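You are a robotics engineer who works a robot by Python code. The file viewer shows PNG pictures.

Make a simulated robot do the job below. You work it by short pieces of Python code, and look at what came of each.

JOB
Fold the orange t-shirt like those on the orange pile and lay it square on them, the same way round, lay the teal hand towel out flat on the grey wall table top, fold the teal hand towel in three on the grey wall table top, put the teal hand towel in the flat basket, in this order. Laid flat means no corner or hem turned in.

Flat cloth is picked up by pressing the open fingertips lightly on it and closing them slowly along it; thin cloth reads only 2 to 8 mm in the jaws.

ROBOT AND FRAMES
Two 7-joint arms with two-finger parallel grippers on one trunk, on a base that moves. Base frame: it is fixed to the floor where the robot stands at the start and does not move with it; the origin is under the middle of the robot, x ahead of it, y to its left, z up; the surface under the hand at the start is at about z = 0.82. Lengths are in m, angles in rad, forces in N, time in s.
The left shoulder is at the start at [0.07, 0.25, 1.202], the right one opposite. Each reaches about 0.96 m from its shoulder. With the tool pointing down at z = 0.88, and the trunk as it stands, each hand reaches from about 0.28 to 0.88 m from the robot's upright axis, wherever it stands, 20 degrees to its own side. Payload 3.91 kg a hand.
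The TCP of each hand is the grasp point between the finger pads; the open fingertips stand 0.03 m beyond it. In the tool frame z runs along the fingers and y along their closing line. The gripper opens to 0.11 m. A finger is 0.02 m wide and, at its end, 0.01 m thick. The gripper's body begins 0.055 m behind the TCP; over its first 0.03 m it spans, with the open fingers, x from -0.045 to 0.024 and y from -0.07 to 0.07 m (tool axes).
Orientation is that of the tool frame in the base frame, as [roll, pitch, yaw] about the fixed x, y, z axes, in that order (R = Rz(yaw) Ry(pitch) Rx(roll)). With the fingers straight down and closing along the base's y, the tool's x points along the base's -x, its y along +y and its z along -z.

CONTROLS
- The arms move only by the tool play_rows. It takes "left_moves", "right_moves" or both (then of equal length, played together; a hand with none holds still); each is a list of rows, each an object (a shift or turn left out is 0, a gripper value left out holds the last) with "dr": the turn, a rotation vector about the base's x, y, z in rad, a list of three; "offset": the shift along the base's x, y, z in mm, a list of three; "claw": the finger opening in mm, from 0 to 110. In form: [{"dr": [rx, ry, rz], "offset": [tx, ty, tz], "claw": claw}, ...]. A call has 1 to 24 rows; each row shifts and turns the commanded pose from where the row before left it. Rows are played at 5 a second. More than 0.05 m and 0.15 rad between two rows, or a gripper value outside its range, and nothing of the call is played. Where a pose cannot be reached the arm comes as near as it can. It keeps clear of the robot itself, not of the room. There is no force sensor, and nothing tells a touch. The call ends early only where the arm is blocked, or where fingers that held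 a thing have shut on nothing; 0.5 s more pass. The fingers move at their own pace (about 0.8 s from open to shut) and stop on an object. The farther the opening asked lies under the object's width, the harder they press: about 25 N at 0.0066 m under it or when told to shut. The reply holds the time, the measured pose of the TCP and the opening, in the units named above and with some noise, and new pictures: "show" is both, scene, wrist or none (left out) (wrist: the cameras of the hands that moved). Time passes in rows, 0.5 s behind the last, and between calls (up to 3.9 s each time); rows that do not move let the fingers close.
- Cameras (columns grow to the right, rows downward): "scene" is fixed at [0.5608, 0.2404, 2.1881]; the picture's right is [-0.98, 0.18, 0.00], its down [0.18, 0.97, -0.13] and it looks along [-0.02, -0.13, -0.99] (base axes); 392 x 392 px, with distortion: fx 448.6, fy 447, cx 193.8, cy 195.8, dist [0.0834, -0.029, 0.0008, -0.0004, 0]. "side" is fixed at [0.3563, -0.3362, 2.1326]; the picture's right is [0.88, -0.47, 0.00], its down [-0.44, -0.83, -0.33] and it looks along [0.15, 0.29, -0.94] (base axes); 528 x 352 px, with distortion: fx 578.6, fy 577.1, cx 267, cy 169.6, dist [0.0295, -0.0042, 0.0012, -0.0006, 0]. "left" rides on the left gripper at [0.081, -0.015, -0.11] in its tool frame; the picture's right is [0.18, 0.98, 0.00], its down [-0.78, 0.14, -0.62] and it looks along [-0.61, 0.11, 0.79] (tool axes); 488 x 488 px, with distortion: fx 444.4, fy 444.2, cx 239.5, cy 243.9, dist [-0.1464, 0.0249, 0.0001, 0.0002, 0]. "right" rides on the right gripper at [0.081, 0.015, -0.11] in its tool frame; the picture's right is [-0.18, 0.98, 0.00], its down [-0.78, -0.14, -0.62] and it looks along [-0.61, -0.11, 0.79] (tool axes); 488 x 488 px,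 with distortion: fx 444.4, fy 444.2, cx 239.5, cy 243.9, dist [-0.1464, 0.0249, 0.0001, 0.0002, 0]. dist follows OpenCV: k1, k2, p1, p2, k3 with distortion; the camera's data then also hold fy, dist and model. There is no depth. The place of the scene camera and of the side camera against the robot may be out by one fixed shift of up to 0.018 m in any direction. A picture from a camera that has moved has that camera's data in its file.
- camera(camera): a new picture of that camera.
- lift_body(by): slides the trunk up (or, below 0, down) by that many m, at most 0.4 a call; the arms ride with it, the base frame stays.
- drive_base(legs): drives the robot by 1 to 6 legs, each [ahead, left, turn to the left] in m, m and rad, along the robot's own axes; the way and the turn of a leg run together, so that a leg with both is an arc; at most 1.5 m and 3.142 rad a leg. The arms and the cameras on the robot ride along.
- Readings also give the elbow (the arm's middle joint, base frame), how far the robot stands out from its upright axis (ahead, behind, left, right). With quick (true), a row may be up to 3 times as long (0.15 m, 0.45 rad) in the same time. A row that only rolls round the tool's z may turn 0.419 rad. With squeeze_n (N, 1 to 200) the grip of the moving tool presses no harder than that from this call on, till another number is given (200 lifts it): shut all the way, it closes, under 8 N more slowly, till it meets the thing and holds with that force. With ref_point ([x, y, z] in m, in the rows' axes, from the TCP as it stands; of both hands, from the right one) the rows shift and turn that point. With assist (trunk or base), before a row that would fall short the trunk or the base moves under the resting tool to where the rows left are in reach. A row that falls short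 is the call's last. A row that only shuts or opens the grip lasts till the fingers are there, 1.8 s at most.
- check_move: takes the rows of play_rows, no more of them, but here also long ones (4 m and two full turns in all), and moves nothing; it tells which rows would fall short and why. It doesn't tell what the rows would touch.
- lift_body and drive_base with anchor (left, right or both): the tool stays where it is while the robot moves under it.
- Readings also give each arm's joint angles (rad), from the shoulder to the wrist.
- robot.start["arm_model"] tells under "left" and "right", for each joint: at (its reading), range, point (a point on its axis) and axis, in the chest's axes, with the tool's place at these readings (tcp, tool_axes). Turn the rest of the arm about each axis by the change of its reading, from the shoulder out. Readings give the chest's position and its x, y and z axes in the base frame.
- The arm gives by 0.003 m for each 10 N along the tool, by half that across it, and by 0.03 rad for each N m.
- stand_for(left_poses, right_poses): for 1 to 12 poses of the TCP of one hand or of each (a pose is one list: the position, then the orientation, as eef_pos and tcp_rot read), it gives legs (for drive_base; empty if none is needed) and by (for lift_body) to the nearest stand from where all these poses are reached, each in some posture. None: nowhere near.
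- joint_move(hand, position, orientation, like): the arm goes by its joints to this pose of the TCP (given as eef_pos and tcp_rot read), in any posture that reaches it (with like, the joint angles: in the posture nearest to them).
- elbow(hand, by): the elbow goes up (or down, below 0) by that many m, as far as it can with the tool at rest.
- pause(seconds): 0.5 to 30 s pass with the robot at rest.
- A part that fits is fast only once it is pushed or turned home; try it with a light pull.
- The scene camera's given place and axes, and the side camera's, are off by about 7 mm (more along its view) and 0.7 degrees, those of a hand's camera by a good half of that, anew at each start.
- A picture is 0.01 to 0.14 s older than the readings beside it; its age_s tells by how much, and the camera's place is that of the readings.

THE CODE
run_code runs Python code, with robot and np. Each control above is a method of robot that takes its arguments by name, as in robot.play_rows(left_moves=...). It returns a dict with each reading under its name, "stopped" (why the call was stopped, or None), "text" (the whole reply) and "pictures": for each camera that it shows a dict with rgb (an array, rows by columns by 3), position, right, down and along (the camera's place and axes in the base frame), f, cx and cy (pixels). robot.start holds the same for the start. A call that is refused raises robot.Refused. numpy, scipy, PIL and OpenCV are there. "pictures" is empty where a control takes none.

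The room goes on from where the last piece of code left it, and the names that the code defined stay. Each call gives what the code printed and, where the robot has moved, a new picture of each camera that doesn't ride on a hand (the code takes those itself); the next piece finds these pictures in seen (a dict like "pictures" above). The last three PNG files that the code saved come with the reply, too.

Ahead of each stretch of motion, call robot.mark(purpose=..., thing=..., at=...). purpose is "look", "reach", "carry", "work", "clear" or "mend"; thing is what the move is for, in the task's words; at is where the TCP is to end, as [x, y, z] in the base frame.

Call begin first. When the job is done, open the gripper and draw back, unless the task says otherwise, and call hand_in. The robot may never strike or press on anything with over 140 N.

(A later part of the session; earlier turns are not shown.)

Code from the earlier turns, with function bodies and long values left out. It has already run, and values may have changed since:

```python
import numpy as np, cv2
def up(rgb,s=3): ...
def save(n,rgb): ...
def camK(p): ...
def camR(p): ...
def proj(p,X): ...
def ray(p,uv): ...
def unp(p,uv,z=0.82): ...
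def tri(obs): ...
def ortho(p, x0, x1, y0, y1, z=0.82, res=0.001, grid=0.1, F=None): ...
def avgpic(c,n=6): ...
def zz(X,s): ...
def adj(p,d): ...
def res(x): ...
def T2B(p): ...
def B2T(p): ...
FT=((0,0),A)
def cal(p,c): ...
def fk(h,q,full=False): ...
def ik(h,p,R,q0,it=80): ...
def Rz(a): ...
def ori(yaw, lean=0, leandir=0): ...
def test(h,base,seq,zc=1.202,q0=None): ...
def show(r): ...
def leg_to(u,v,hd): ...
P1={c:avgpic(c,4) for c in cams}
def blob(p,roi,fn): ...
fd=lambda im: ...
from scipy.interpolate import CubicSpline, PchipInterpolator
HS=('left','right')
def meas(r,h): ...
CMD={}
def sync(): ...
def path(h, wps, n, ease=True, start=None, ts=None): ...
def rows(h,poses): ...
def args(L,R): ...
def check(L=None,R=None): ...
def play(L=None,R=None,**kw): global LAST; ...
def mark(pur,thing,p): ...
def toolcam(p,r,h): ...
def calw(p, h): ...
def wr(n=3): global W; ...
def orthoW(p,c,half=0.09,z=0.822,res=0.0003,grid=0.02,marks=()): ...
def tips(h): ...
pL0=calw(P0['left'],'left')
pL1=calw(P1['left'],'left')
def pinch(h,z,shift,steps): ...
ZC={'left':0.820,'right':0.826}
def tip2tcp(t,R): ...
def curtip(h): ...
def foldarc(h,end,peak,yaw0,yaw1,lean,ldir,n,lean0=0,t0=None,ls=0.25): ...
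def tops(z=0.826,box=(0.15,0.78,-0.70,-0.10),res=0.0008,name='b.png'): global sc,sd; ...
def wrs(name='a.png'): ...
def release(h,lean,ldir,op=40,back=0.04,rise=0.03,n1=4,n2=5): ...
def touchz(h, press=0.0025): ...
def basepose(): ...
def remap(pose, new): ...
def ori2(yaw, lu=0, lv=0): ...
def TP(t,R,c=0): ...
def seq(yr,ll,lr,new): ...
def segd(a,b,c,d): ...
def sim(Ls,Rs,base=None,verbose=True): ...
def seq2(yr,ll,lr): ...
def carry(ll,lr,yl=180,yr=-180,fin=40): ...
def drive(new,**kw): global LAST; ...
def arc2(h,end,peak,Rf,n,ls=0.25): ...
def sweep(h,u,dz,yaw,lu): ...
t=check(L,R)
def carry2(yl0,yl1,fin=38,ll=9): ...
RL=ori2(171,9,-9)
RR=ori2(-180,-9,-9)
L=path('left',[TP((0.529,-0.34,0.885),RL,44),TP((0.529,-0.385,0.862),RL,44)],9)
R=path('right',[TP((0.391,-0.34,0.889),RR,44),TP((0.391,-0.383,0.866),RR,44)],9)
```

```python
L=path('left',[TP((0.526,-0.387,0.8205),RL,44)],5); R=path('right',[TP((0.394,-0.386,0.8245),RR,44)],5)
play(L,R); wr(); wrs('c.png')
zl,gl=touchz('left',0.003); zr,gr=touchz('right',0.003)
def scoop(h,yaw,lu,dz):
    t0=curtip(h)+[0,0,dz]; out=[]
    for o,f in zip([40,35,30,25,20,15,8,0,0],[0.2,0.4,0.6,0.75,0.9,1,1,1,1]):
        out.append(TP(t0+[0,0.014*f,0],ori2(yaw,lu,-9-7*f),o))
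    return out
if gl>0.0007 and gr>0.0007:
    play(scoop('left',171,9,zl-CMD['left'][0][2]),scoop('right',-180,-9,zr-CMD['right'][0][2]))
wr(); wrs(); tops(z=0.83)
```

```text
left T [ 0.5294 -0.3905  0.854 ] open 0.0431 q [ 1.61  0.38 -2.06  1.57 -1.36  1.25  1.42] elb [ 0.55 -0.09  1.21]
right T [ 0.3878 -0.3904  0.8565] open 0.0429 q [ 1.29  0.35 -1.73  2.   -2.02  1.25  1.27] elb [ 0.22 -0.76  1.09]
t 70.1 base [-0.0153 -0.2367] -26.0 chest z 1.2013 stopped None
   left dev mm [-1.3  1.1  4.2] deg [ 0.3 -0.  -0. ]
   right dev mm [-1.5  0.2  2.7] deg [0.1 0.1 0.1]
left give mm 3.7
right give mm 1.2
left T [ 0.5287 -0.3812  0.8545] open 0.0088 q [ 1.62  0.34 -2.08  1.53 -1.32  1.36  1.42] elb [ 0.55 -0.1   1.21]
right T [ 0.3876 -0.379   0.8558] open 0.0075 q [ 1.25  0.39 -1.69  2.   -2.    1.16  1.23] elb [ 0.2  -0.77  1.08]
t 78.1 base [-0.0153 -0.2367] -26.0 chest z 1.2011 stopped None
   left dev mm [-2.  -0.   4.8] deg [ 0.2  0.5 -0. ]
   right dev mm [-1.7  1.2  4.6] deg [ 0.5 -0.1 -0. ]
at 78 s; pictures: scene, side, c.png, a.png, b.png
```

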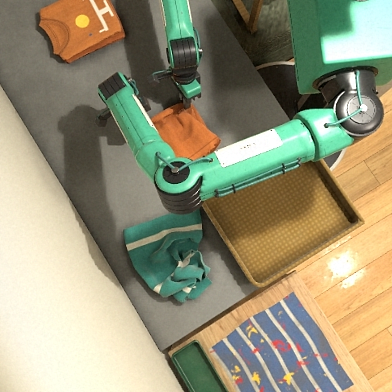

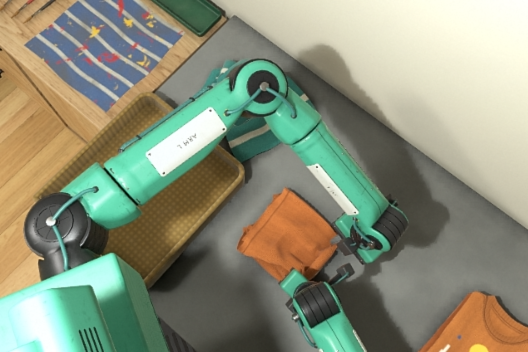

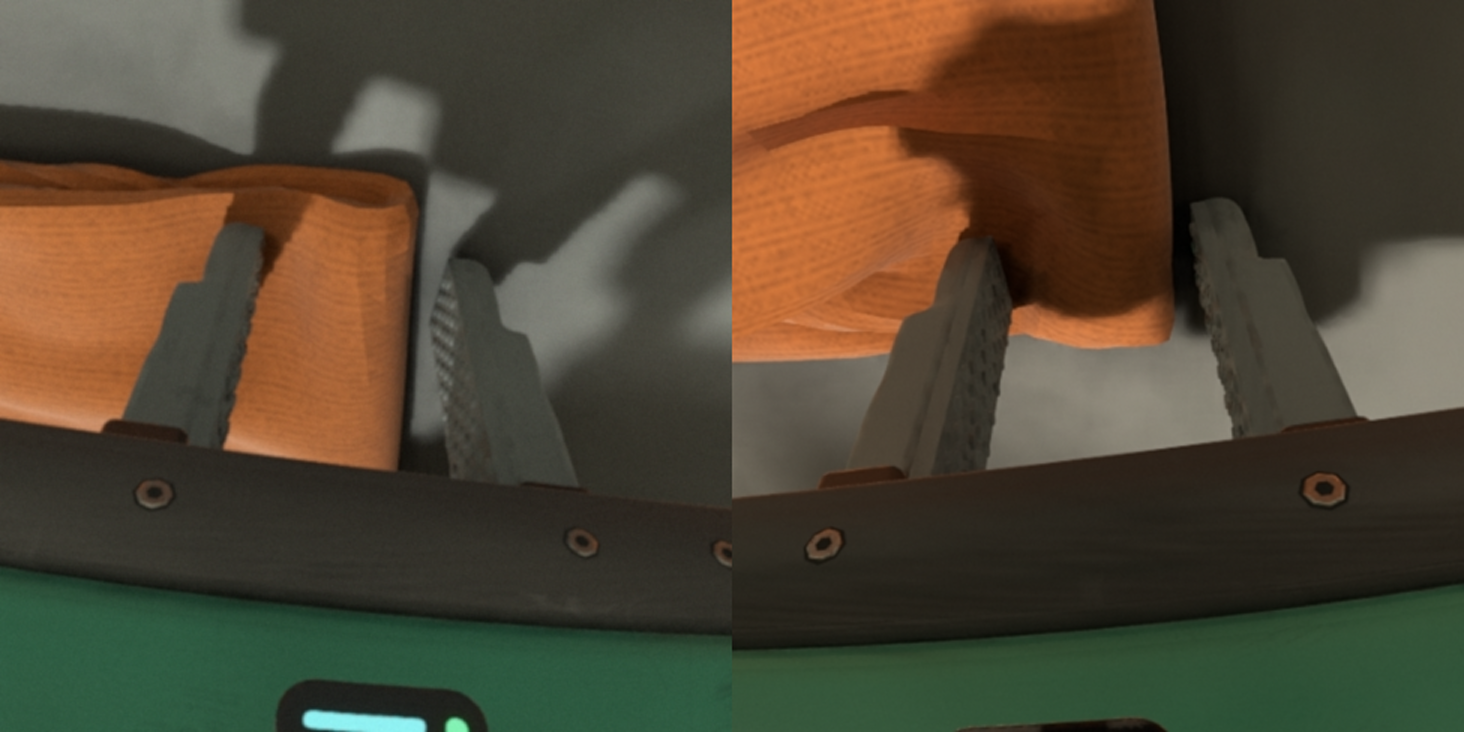

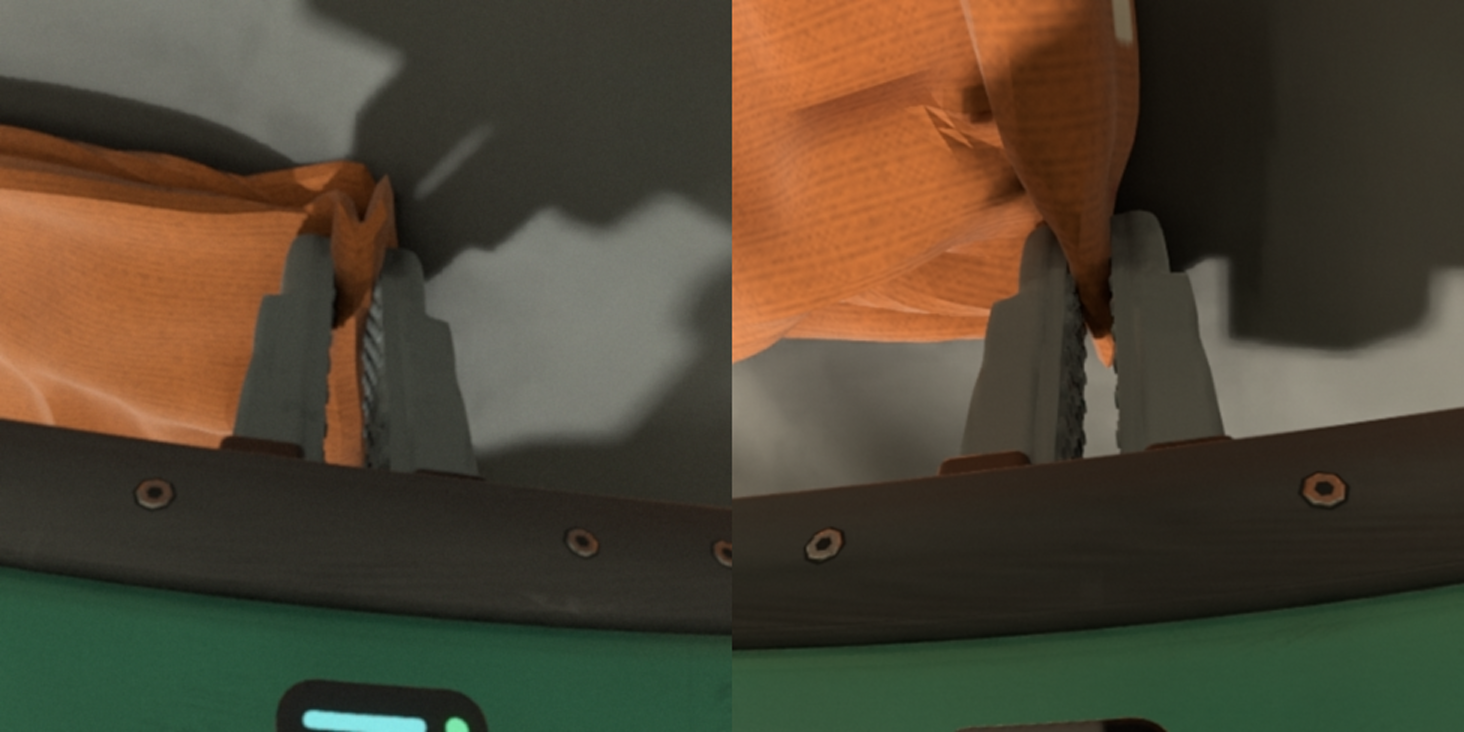

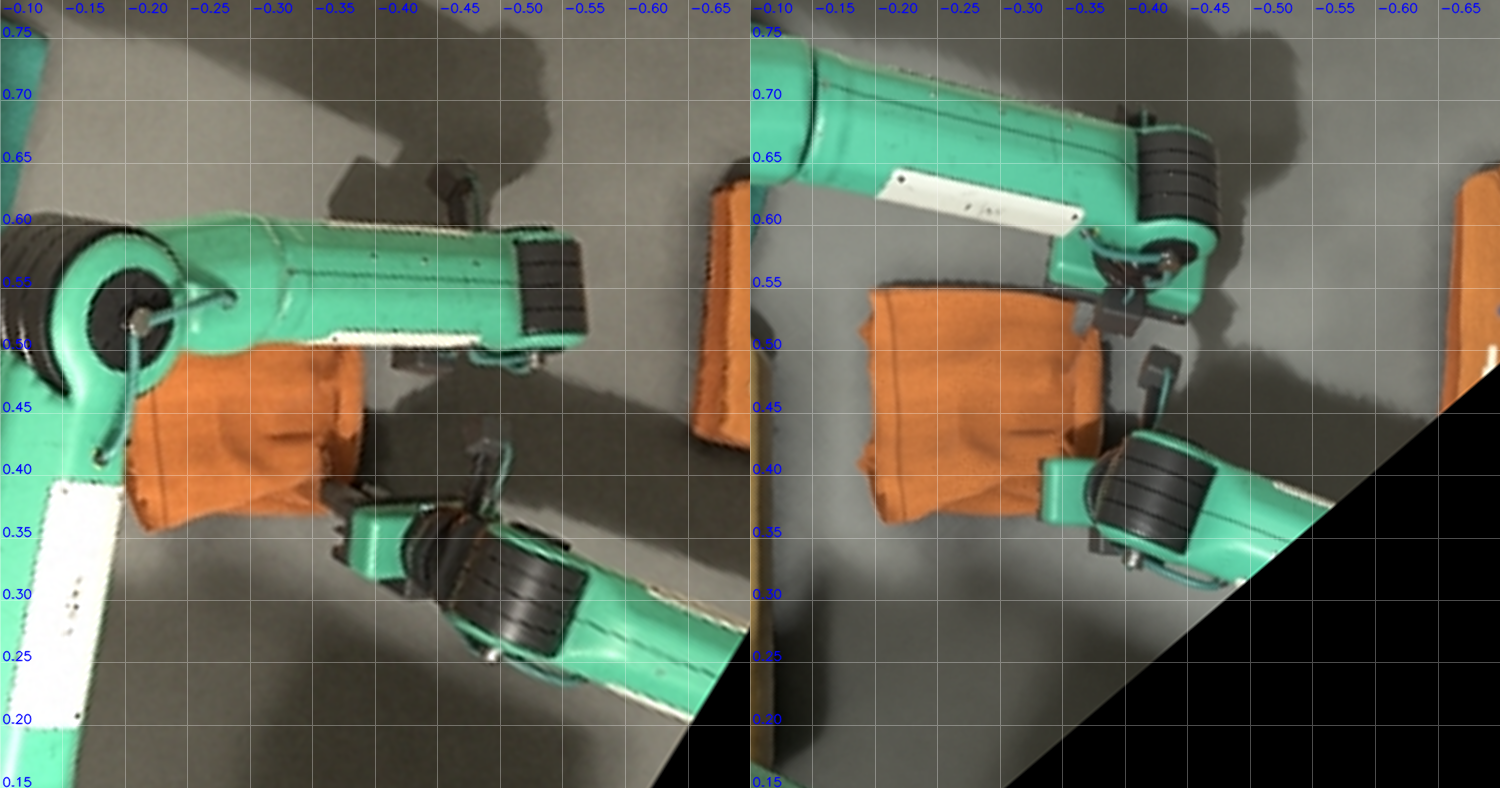

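```python
HW=0.066
def pair(c,ang,ln,cl=0,dzr=0.004):
    Q=Rz(ang); yl=171-9*ang/86.5; c=np.array(c,float)
    return TP(c+Q@[HW,0,0],Q@ori2(yl,9,ln),cl),TP(c+Q@[-HW,0,0]+[0,0,dzr],Q@ori2(-180,-9,ln),cl)
def pairpath(start,wps,n,ease=True,ts=None):
    X=np.array([start]+wps,float)
    if ts is None:
        d=np.maximum(np.linalg.norm(np.diff(X[:,:3],axis=0),axis=1),np.maximum(np.abs(np.diff(X[:,3])),np.abs(np.diff(X[:,4])))*0.004); t=np.r_[0,np.cumsum(d)]; t/=t[-1]
    else: t=np.r_[0,ts]
    s=np.arange(1,n+1)/n
    if ease: s=0.5*s+0.5*(3*s*s-2*s**3)
    Y=PchipInterpolator(t,X)(s); ps=[pair(y[:3],y[3],y[4],y[5] if len(y)>5 else 0) for y in Y]
    return [p[0] for p in ps],[p[1] for p in ps]
c0=(curtip('left')+curtip('right'))/2; print(c0,curtip('left'),curtip('right'))
S1=[0.485,-0.37,1.08,14,3]
L,R=pairpath([0.46,c0[1],0.822,0,-16],[[0.46,-0.36,0.90,0,-10],[0.46,-0.335,1.0,0,-2],S1],18)
t=check(L,R)
if 'every row' in t:
    mark('carry','orange t-shirt',(0.44,-0.745,0.91))
    play(L,R); wr(); wrs()
    save('b.png',np.hstack([up(avgpic('scene',2)['rgb'][30:230,60:260],4),up(avgpic('side',2)['rgb'][152:352,200:400],4)]))
```

```text
[ 0.46       -0.3725      0.82198415] [ 0.526      -0.373       0.82123415] [ 0.394      -0.372       0.82273415]
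left_moves max step 19.8 0.045
right_moves max step 19.8 0.05
every row is in reach
left T [ 0.5522 -0.3496  1.1116] open 0.0079 q [ 1.97  0.67 -1.84  1.77 -1.12  1.42  1.54] elb [0.53 0.03 1.32]
right T [ 0.4153 -0.3843  1.1148] open 0.007 q [ 1.7   0.23 -1.42  1.95 -1.55  1.65  1.02] elb [ 0.26 -0.73  1.26]
t 82.6 base [-0.0153 -0.2367] -26.0 chest z 1.2021 stopped None
   left dev mm [-1.   1.8  2. ] deg [ 0.1  0.5 -0.3]
   right dev mm [-0.8  1.3  1.2] deg [-0.  -0.1 -0.1]
at 84 s; pictures: scene, side, a.png, b.png
```

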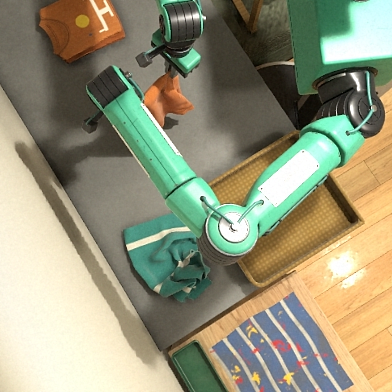

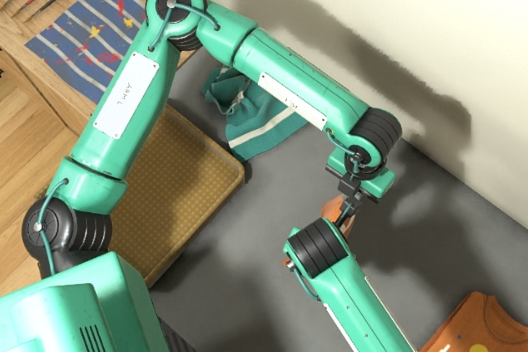

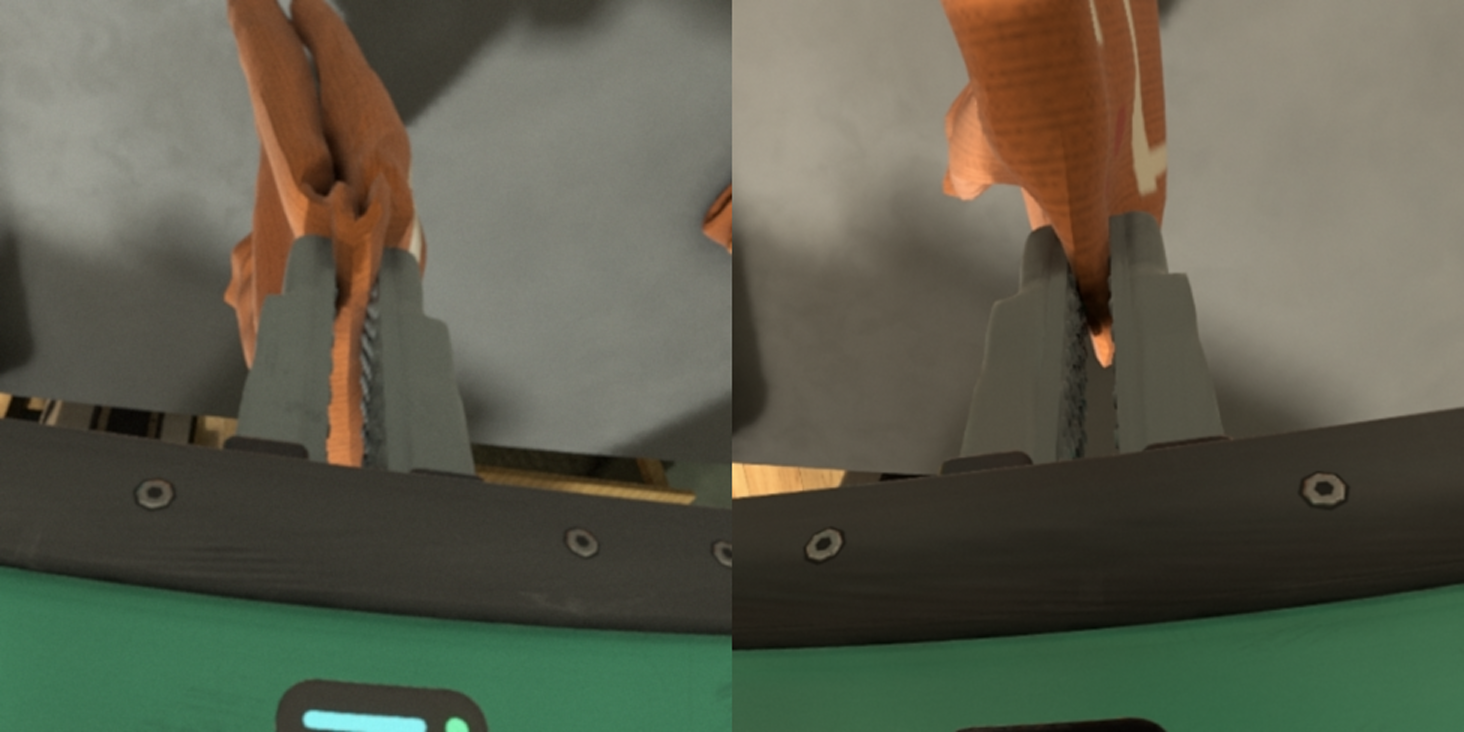

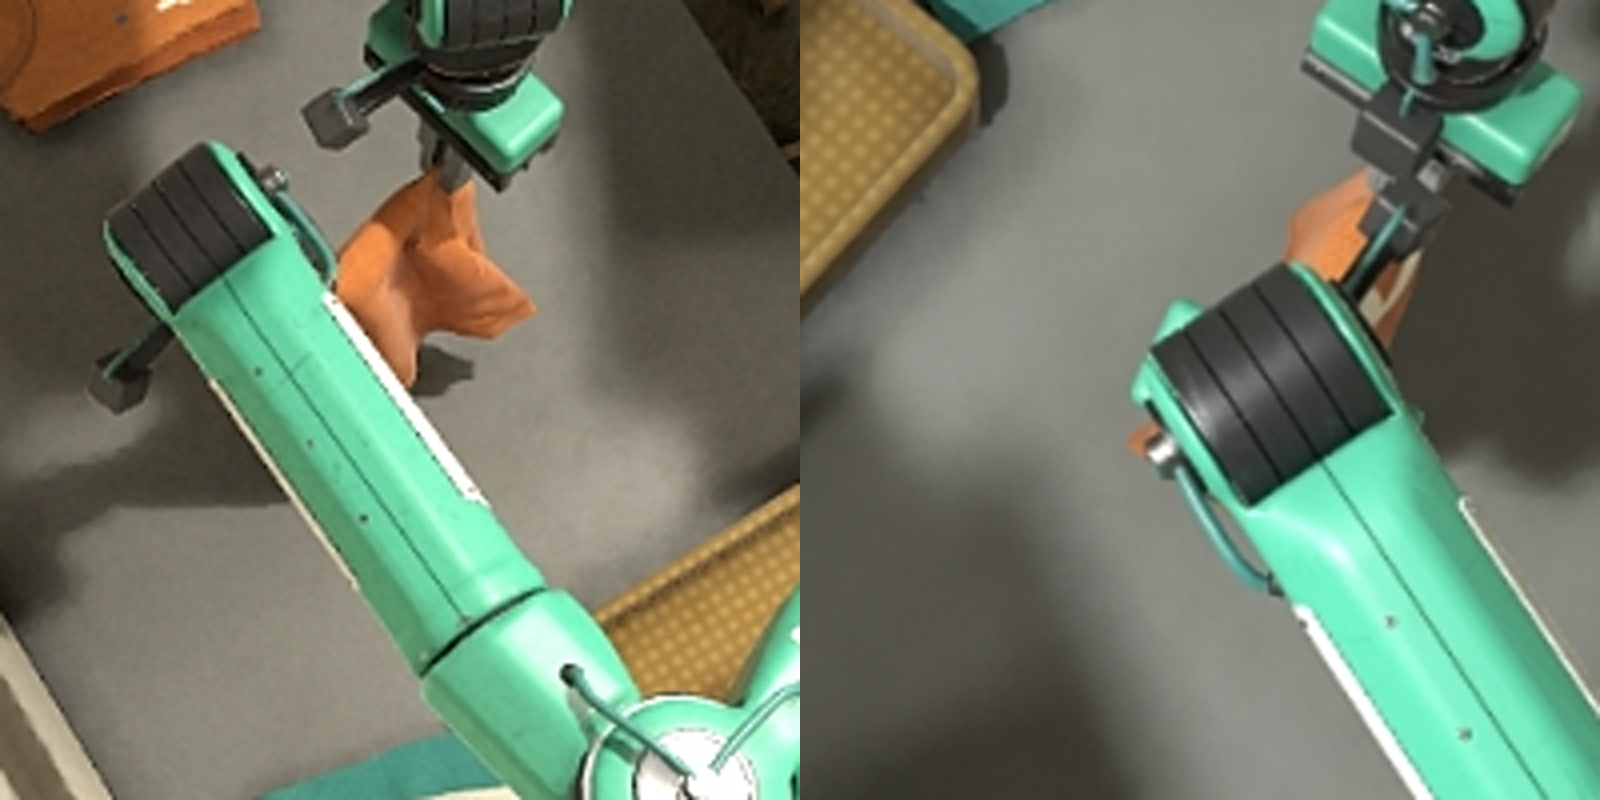

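```python
def pair(c,ang,ln,cl=0,dzr=0.004,hw=None):
    hw=HW if hw is None else hw
    Q=Rz(ang); yl=171-9*ang/86.5; c=np.array(c,float)
    return TP(c+Q@[hw,0,0],Q@ori2(yl,9,ln),cl),TP(c+Q@[-hw,0,0]+[0,0,dzr],Q@ori2(-180,-9,ln),cl)
def pairpath(start,wps,n,ease=True,ts=None):
    X=np.array([start]+wps,float)   # u v z angle lean claw halfwidth
    if ts is None:
        d=np.maximum(np.linalg.norm(np.diff(X[:,:3],axis=0),axis=1),np.maximum(np.abs(np.diff(X[:,3])),np.abs(np.diff(X[:,4])))*0.004); t=np.r_[0,np.cumsum(d)]; t/=t[-1]
    else: t=np.r_[0,ts]
    s=np.arange(1,n+1)/n
    if ease: s=0.5*s+0.5*(3*s*s-2*s**3)
    Y=PchipInterpolator(t,X)(s); ps=[pair(y[:3],y[3],y[4],y[5],hw=y[6]) for y in Y]
    return [p[0] for p in ps],[p[1] for p in ps]
S1=[0.485,-0.37,1.08,14,3,0,0.066]
for uu,ln in [(0.70,32),(0.69,28),(0.68,28)]:
    S2=[uu,-0.759,1.075,86.5,ln,0,0.071]
    L,R=pairpath(S1,[[0.585,-0.55,1.095,50,16,0,0.070],S2],24)
    Lx=[pair((uu-0.01,-0.759,1.03),86.5,ln,hw=0.071),pair((0.53,-0.749,0.96),86.5,32,hw=0.071),pair((0.45,-0.744,0.885),86.5,38,hw=0.071)]
    print(uu,ln,robot.check_move(**args(L[3::4]+[p[0] for p in Lx],R[3::4]+[p[1] for p in Lx]))['text'][:400])
```

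```text
0.7 32 every row is in reach
0.69 28 every row is in reach
0.68 28 every row is in reach
at 84 s; pictures: scene, side
```

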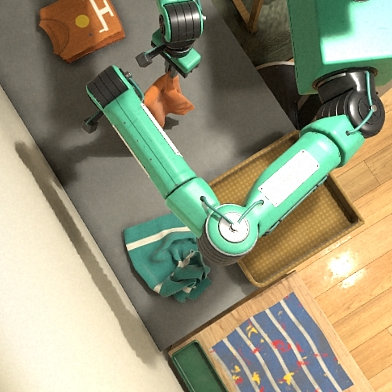

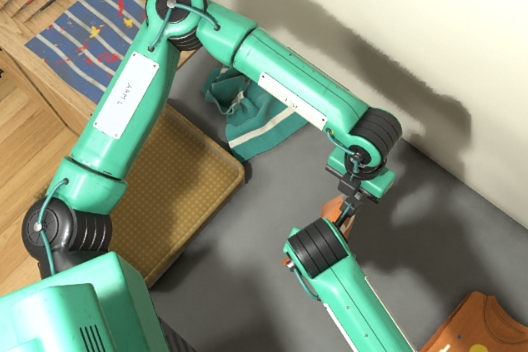

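```python
S2=[0.69,-0.759,1.078,86.5,29,0,0.071]
L,R=pairpath(S1,[[0.585,-0.55,1.095,50,16,0,0.070],S2],24)
t=check(L,R)
if 'every row' in t:
    play(L,R); wr(); wrs()
    save('b.png',np.hstack([up(avgpic('scene',2)['rgb'][0:160,0:160],5),up(avgpic('side',2)['rgb'][192:352,368:528],5)]))
```

```text
left_moves max step 18.6 0.065
right_moves max step 27.1 0.07
every row is in reach
left T [ 0.6784 -0.6839  1.1047] open 0.0077 q [ 1.84 -0.22 -2.03  0.66 -1.44  1.15  2.51] elb [ 0.45 -0.3   1.3 ]
right T [ 0.6703 -0.8338  1.1082] open 0.0068 q [ 1.58  0.41 -1.31  0.73 -1.56  1.27 -1.71] elb [ 0.21 -0.78  1.21]
t 89.6 base [-0.0153 -0.2367] -26.0 chest z 1.2034 stopped None
   left dev mm [-1.9 -1.3  0.8] deg [-0.1  0.2 -0.2]
   right dev mm [-0.7 -0.2  0.3] deg [-0.1  0.2  0.2]
at 90 s; pictures: scene, side, a.png, b.png
```

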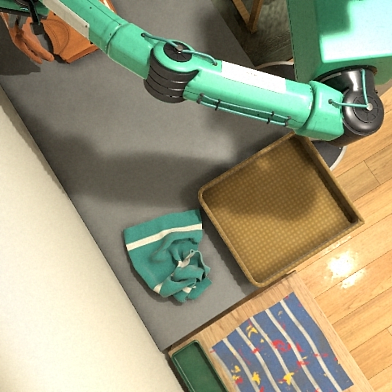

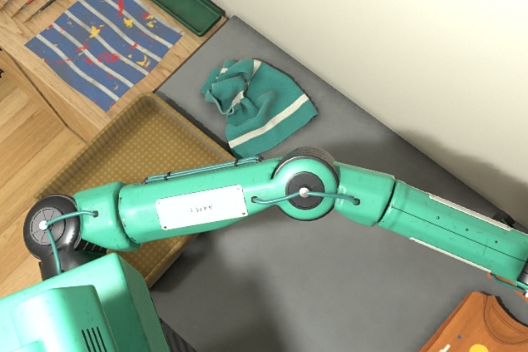

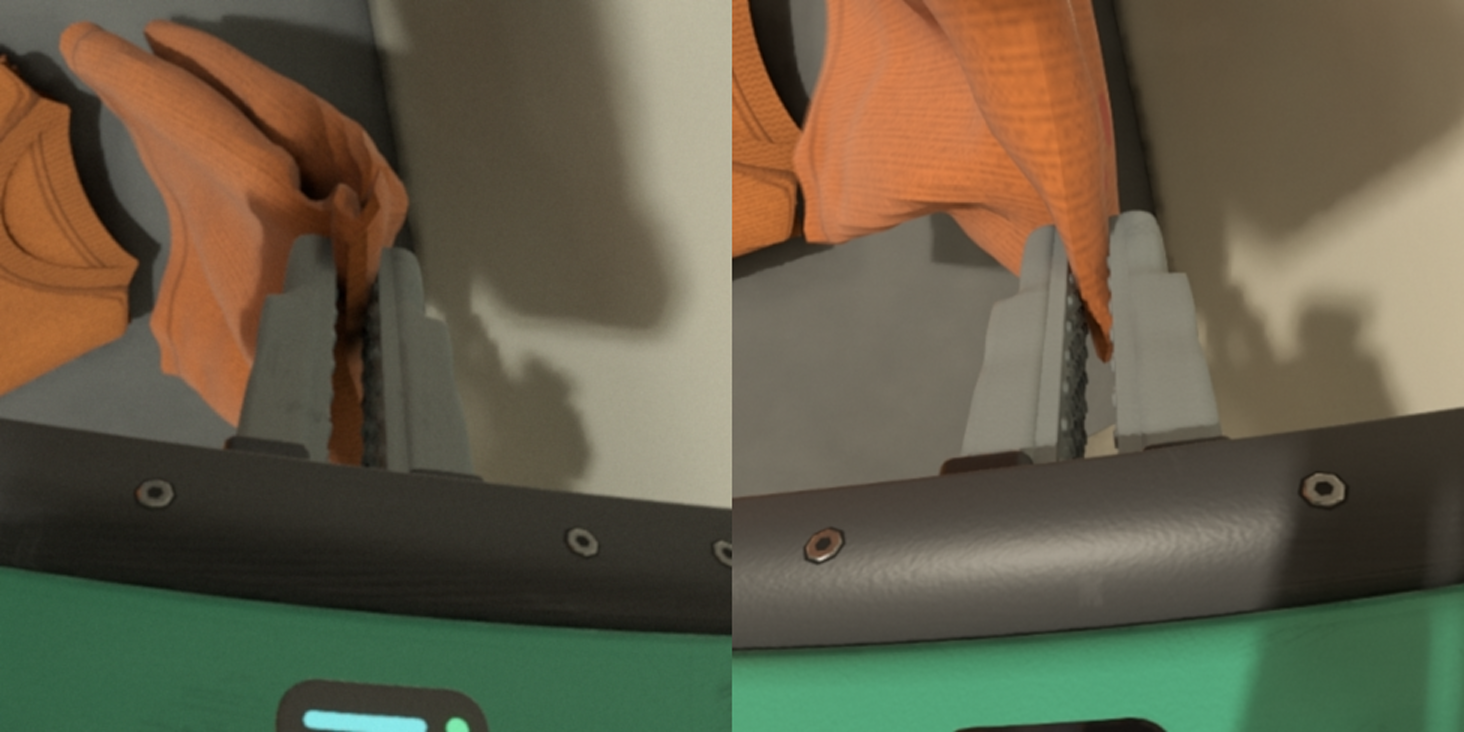

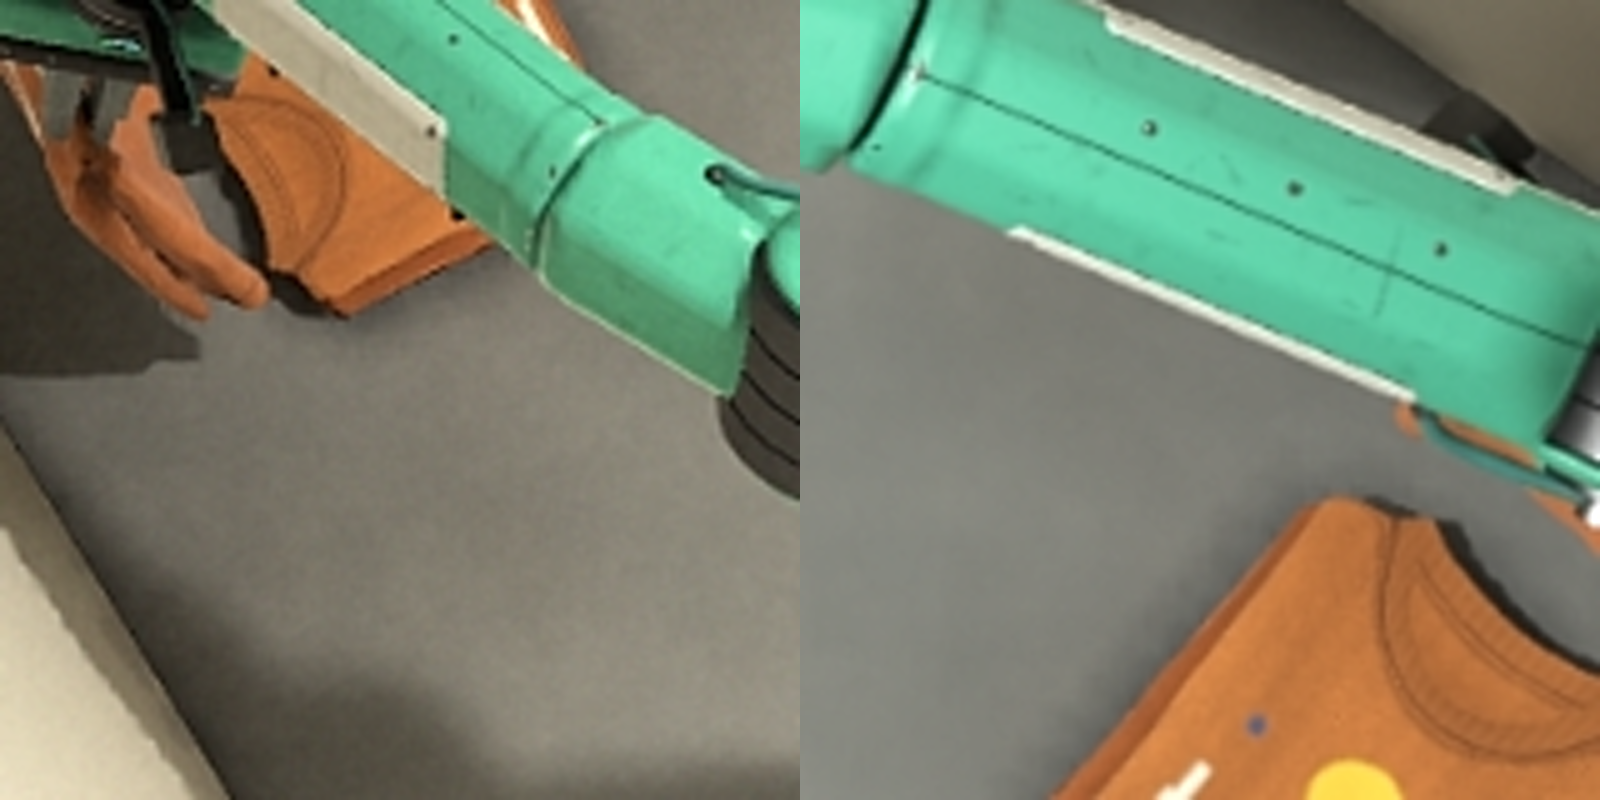

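```python
sc=cal(avgpic('scene',3),'scene')
for nme,o in {'hemL':[(W['left'],zz((72,30),1.5)),(sc,zz((258,300),5))],'chestL':[(W['left'],zz((152,28),1.5)),(sc,zz((202,316),5))],'hemR':[(W['left'],zz((165,368),1.5)),(W['right'],zz((808-732,240),1.5))],'pile collar R':[(W['left'],zz((137,263),1.5)),(W['right'],zz((803-732,132),1.5))]}.items():
    X,e=tri(o); print(nme,np.round(B2T(X),3),e)
save('c.png',np.hstack([orthoW(W[h],(0.63,-0.76),half=0.13,res=0.0004,z=0.855) for h in HS]))
```

```text
hemL [ 0.665 -0.654  0.927] [array([-5.9,  2. ]), array([-1.1,  0.5])]
chestL [ 0.695 -0.667  0.919] [array([-3.2, -0.1]), array([-0.7,  0.1])]
hemR [ 0.631 -0.844  0.901] [array([-3.5,  1.6]), array([ 4.7, -1.5])]
pile collar R [ 0.647 -0.803  0.855] [array([-2. ,  0.8]), array([ 2.5, -0.6])]
at 91 s; pictures: c.png
```

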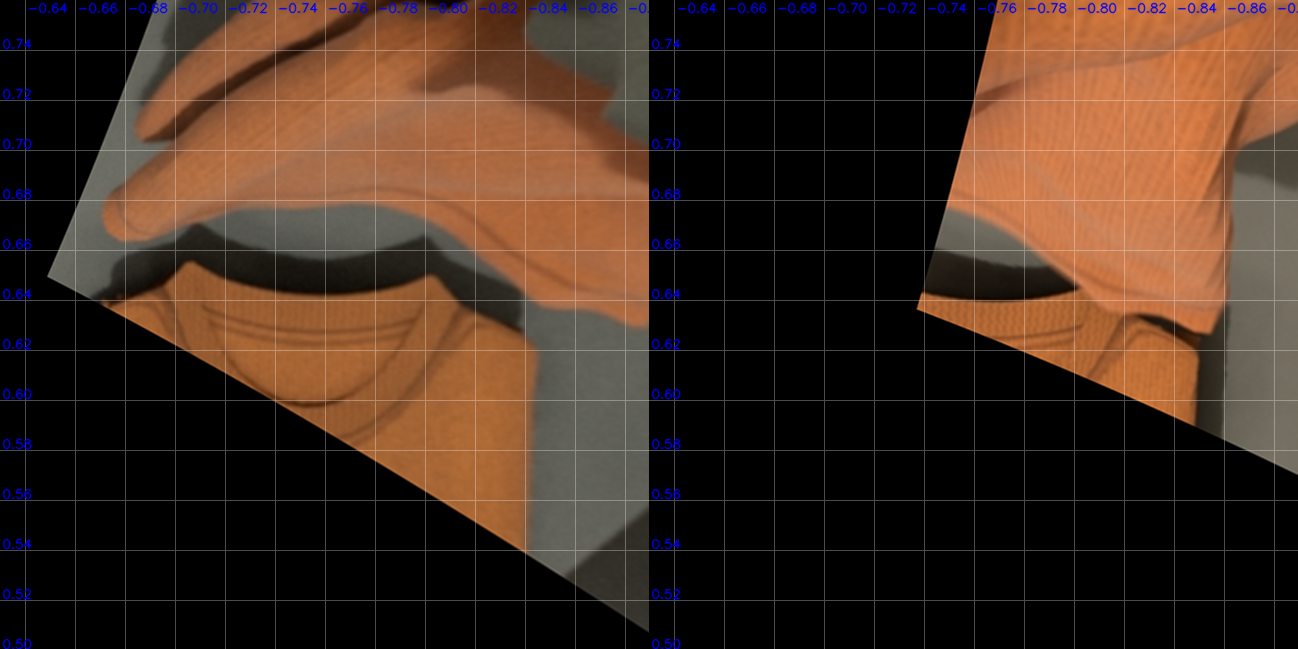

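```python
def vline(u): return -0.7565+(0.65-u)*0.061
way=[[0.703,-0.7595,1.045,86.5,31,0,0.071],[0.70,-0.7595,1.022,86.5,31,0,0.071]]+[[u,vline(u),z,86.5,ln,0,hw] for u,z,ln,hw in[(0.66,1.016,31,0.071),(0.60,0.995,32,0.071),(0.54,0.955,34,0.070),(0.49,0.908,37,0.069),(0.461,0.879,38,0.069)]]
L,R=pairpath(S2,way,24,ease=False)
t=check(L,R)
S3=way[-1]
if 'every row' in t:
    mark('carry','orange t-shirt',L[-1][0])
    play(L,R); wr(); wrs()
    tops(z=0.875,box=(0.36,0.74,-0.92,-0.56),res=0.0005)
```

```text
left_moves max step 16.8 0.021
right_moves max step 16.8 0.021
every row is in reach
left T [ 0.445  -0.6693  0.9049] open 0.0077 q [ 1.14 -0.17 -1.47  1.34 -2.7   1.64  3.01] elb [ 0.44 -0.27  1.04]
right T [ 0.4364 -0.8169  0.9076] open 0.0068 q [ 1.16  1.09 -1.4   1.73 -1.8   0.74 -1.37] elb [-0.04 -0.88  1.12]
t 96.7 base [-0.0153 -0.2367] -26.0 chest z 1.202 stopped None
   left dev mm [-2.3  1.   2.6] deg [ 0.2  0.2 -0.4]
   right dev mm [-1.9  0.5  1.3] deg [-0.2  0.4 -0.2]
at 98 s; pictures: scene, side, a.png, b.png
```

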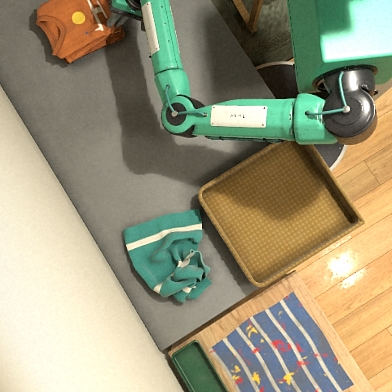

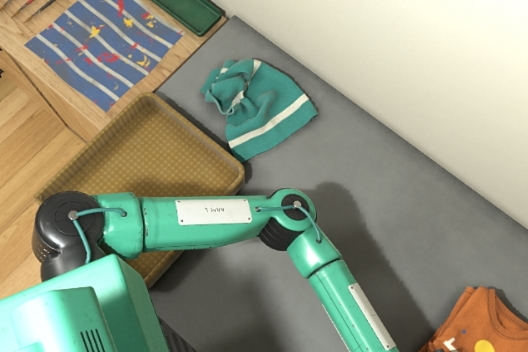

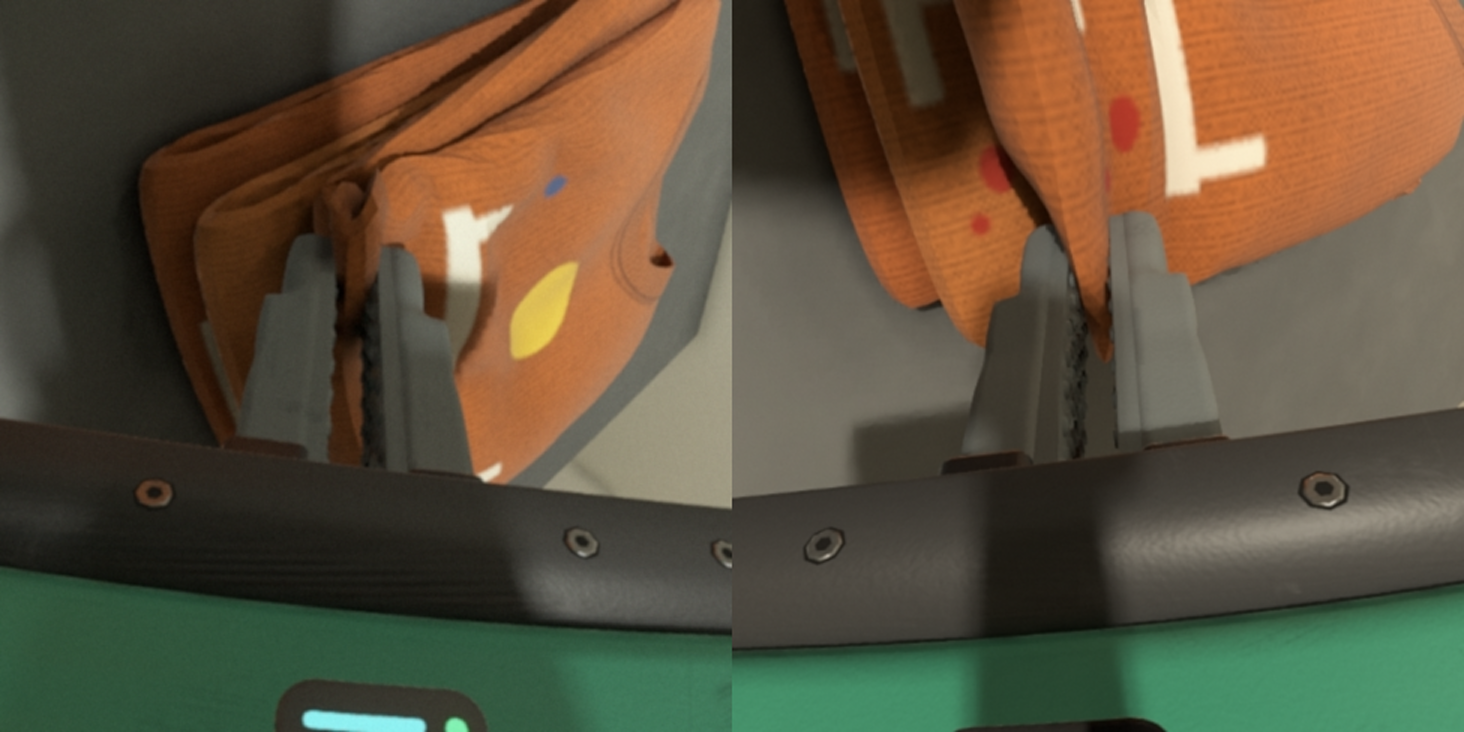

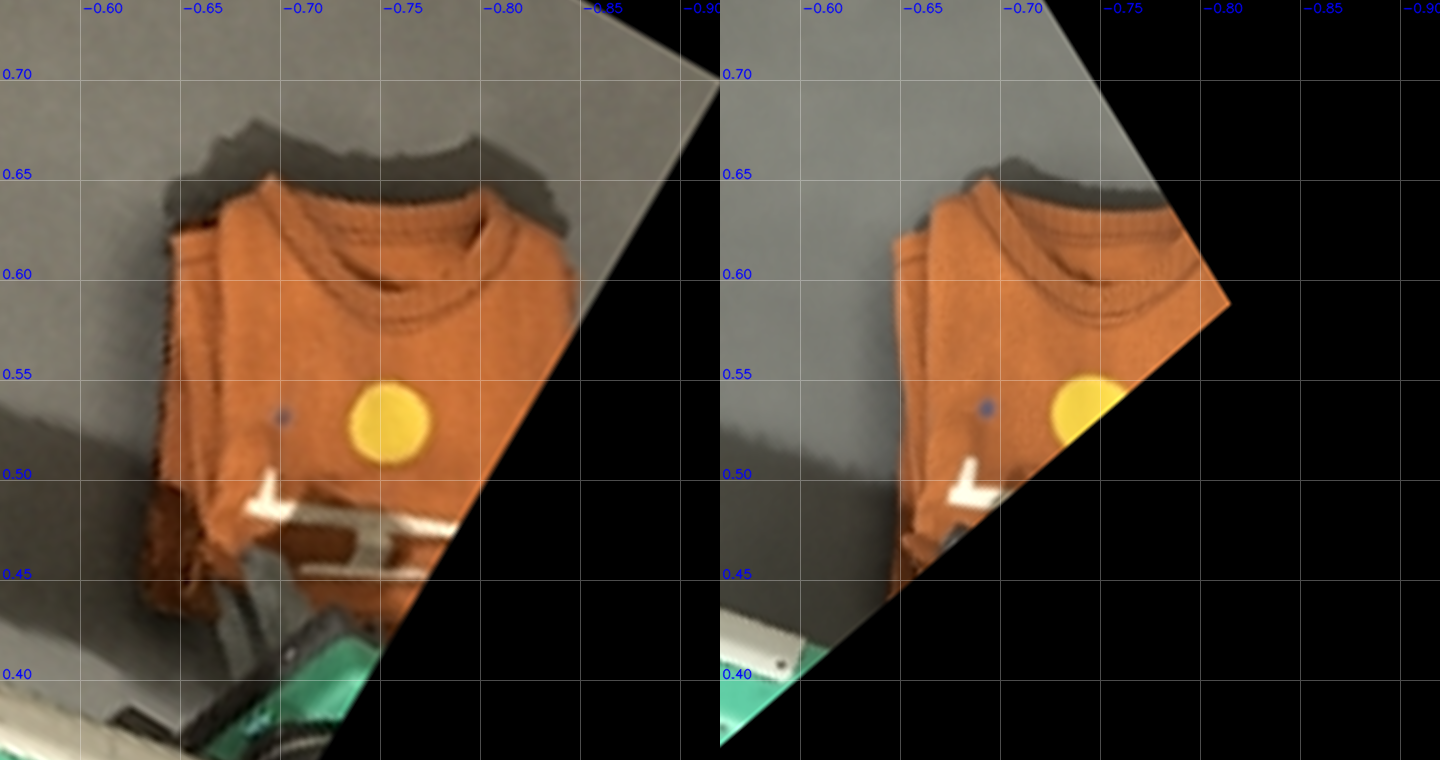

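```python
way=[[u,vline(u),z,86.5,ln,cl,0.069] for u,z,ln,cl in[(0.454,0.878,38,0),(0.455,0.879,38,10),(0.465,0.888,38,38),(0.44,0.889,26,38),(0.41,0.888,16,38),(0.385,0.892,12,38),(0.365,0.925,12,38)]]
L,R=pairpath(S3,way,21,ease=False,ts=[3/21,4/21,8/21,11/21,14/21,17/21,1])
t=check(L,R)
if 'every row' in t:
    mark('clear','orange t-shirt',L[-1][0])
    play(L,R); wr(); wrs()
    tops(z=0.875,box=(0.36,0.74,-0.92,-0.56),res=0.0005)
```

```text
left_moves max step 12.2 0.087
right_moves max step 12.2 0.087
every row is in reach
left T [ 0.3617 -0.6634  0.956 ] open 0.0381 q [ 1.1  -0.22 -1.23  1.42 -2.37  1.78  3.02] elb [ 0.42 -0.29  1.03]
right T [ 0.3534 -0.812   0.959 ] open 0.0378 q [ 1.32  1.14 -1.4   1.8  -1.58  1.3  -1.34] elb [-0.06 -0.89  1.16]
t 106.3 base [-0.0153 -0.2367] -26.0 chest z 1.202 stopped None
   left dev mm [-1.6  1.8  2. ] deg [-0.2  0.1 -0.1]
   right dev mm [-1.   0.3  1. ] deg [ 0.3  0.2 -0. ]
at 106 s; pictures: scene, side, a.png, b.png
```

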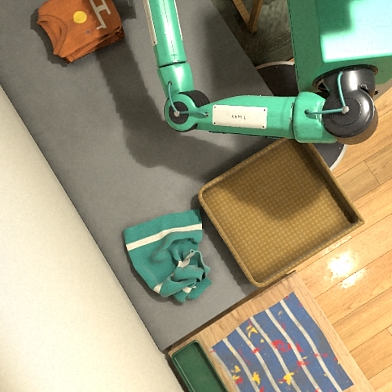

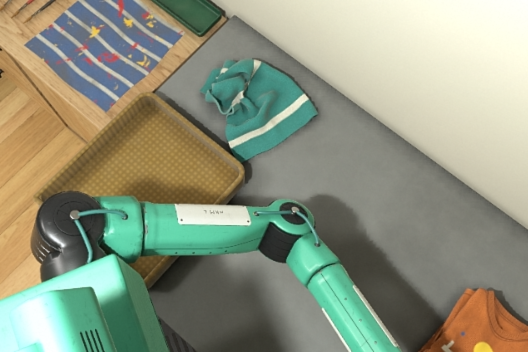

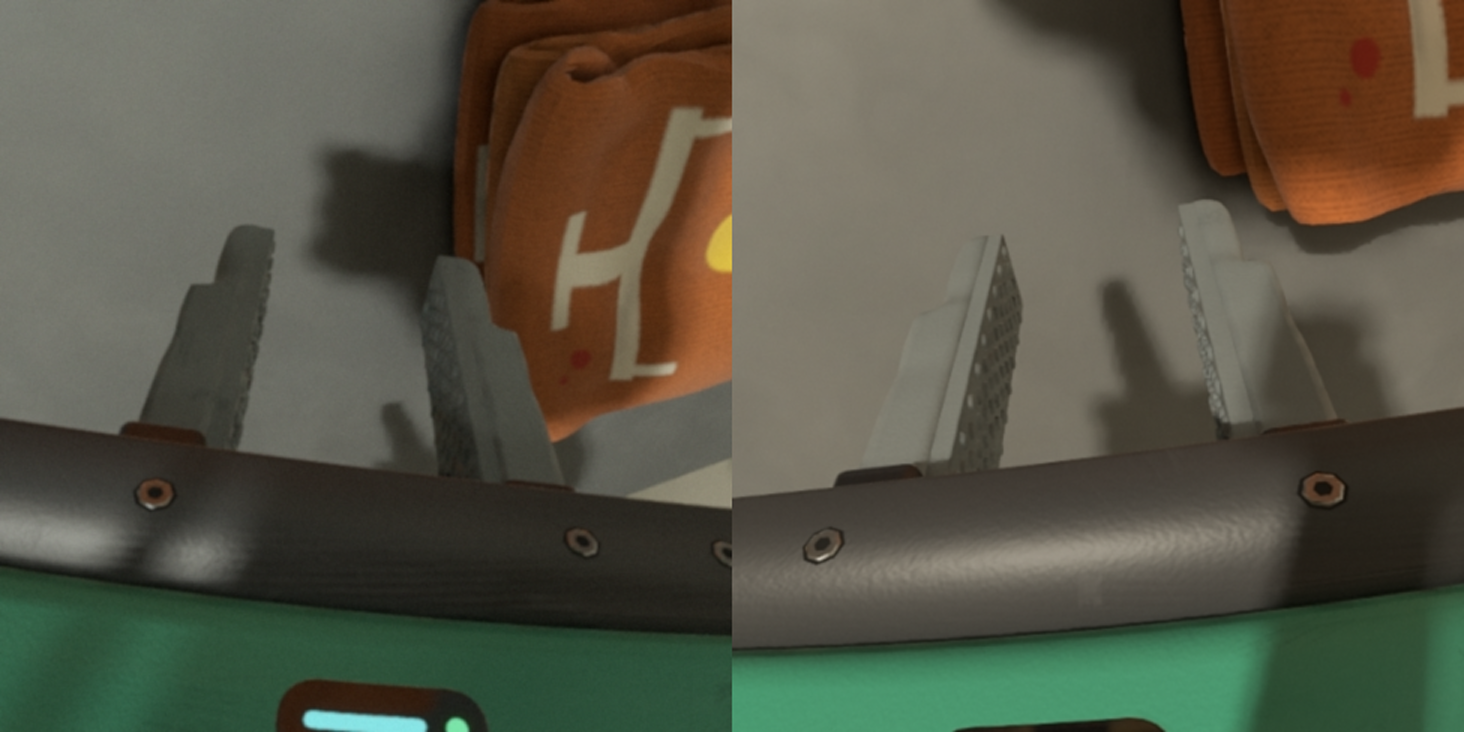

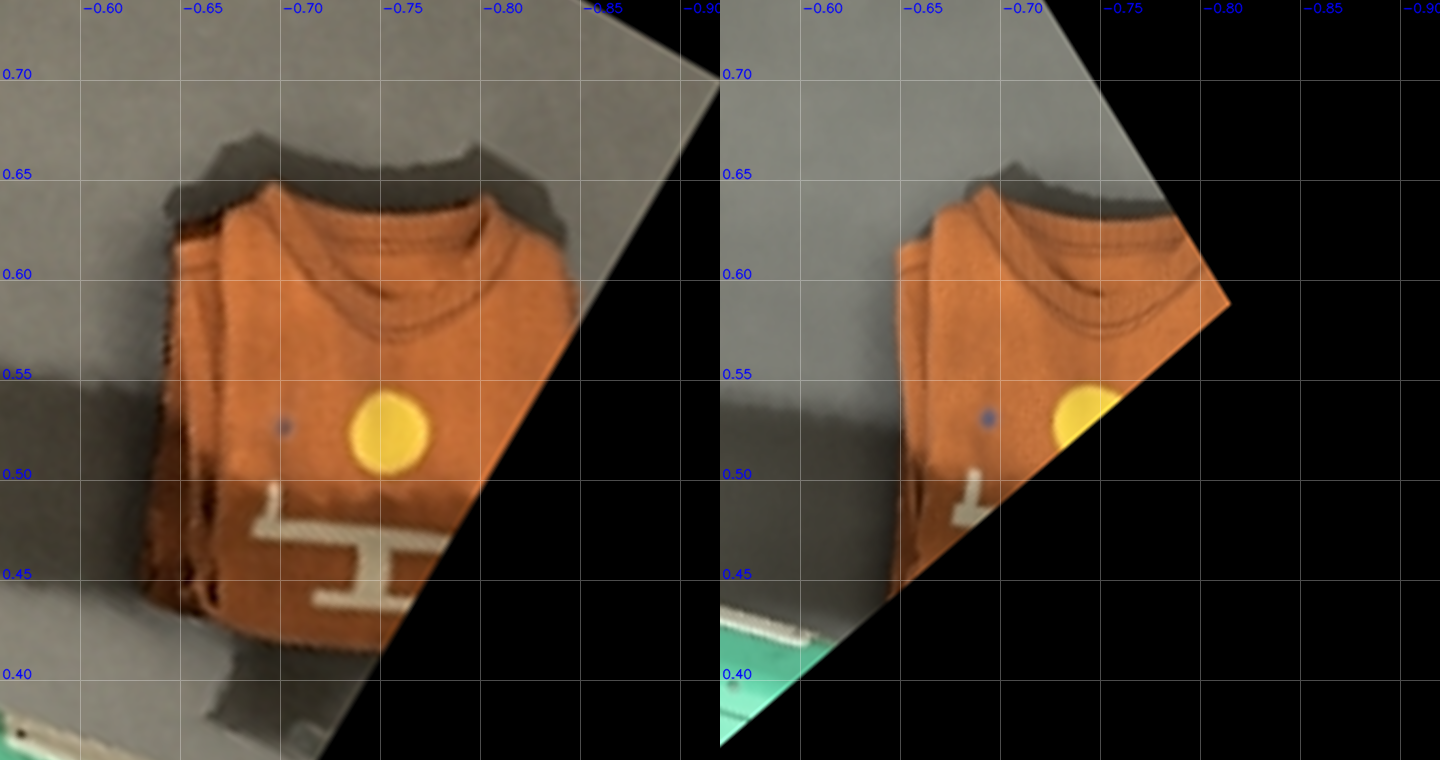

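```python
sc=cal(avgpic('scene',6),'scene'); sd=cal(avgpic('side',6),'side')
box=(0.48,0.84,-0.18,0.18)
save('a.png',np.hstack([ortho(p,*box,z=0.828,res=0.0005,F=FT,grid=0.05) for p in(sc,sd)]))
save('b.png',np.hstack([ortho(p,*box,z=0.828,res=0.0005,F=FT,grid=0.05) for p in(pL0,pL1)]))
save('c.png',up(P1['left']['rgb'][0:240,140:488],4))
```

```text
at 106 s; pictures: a.png, b.png, c.png
```

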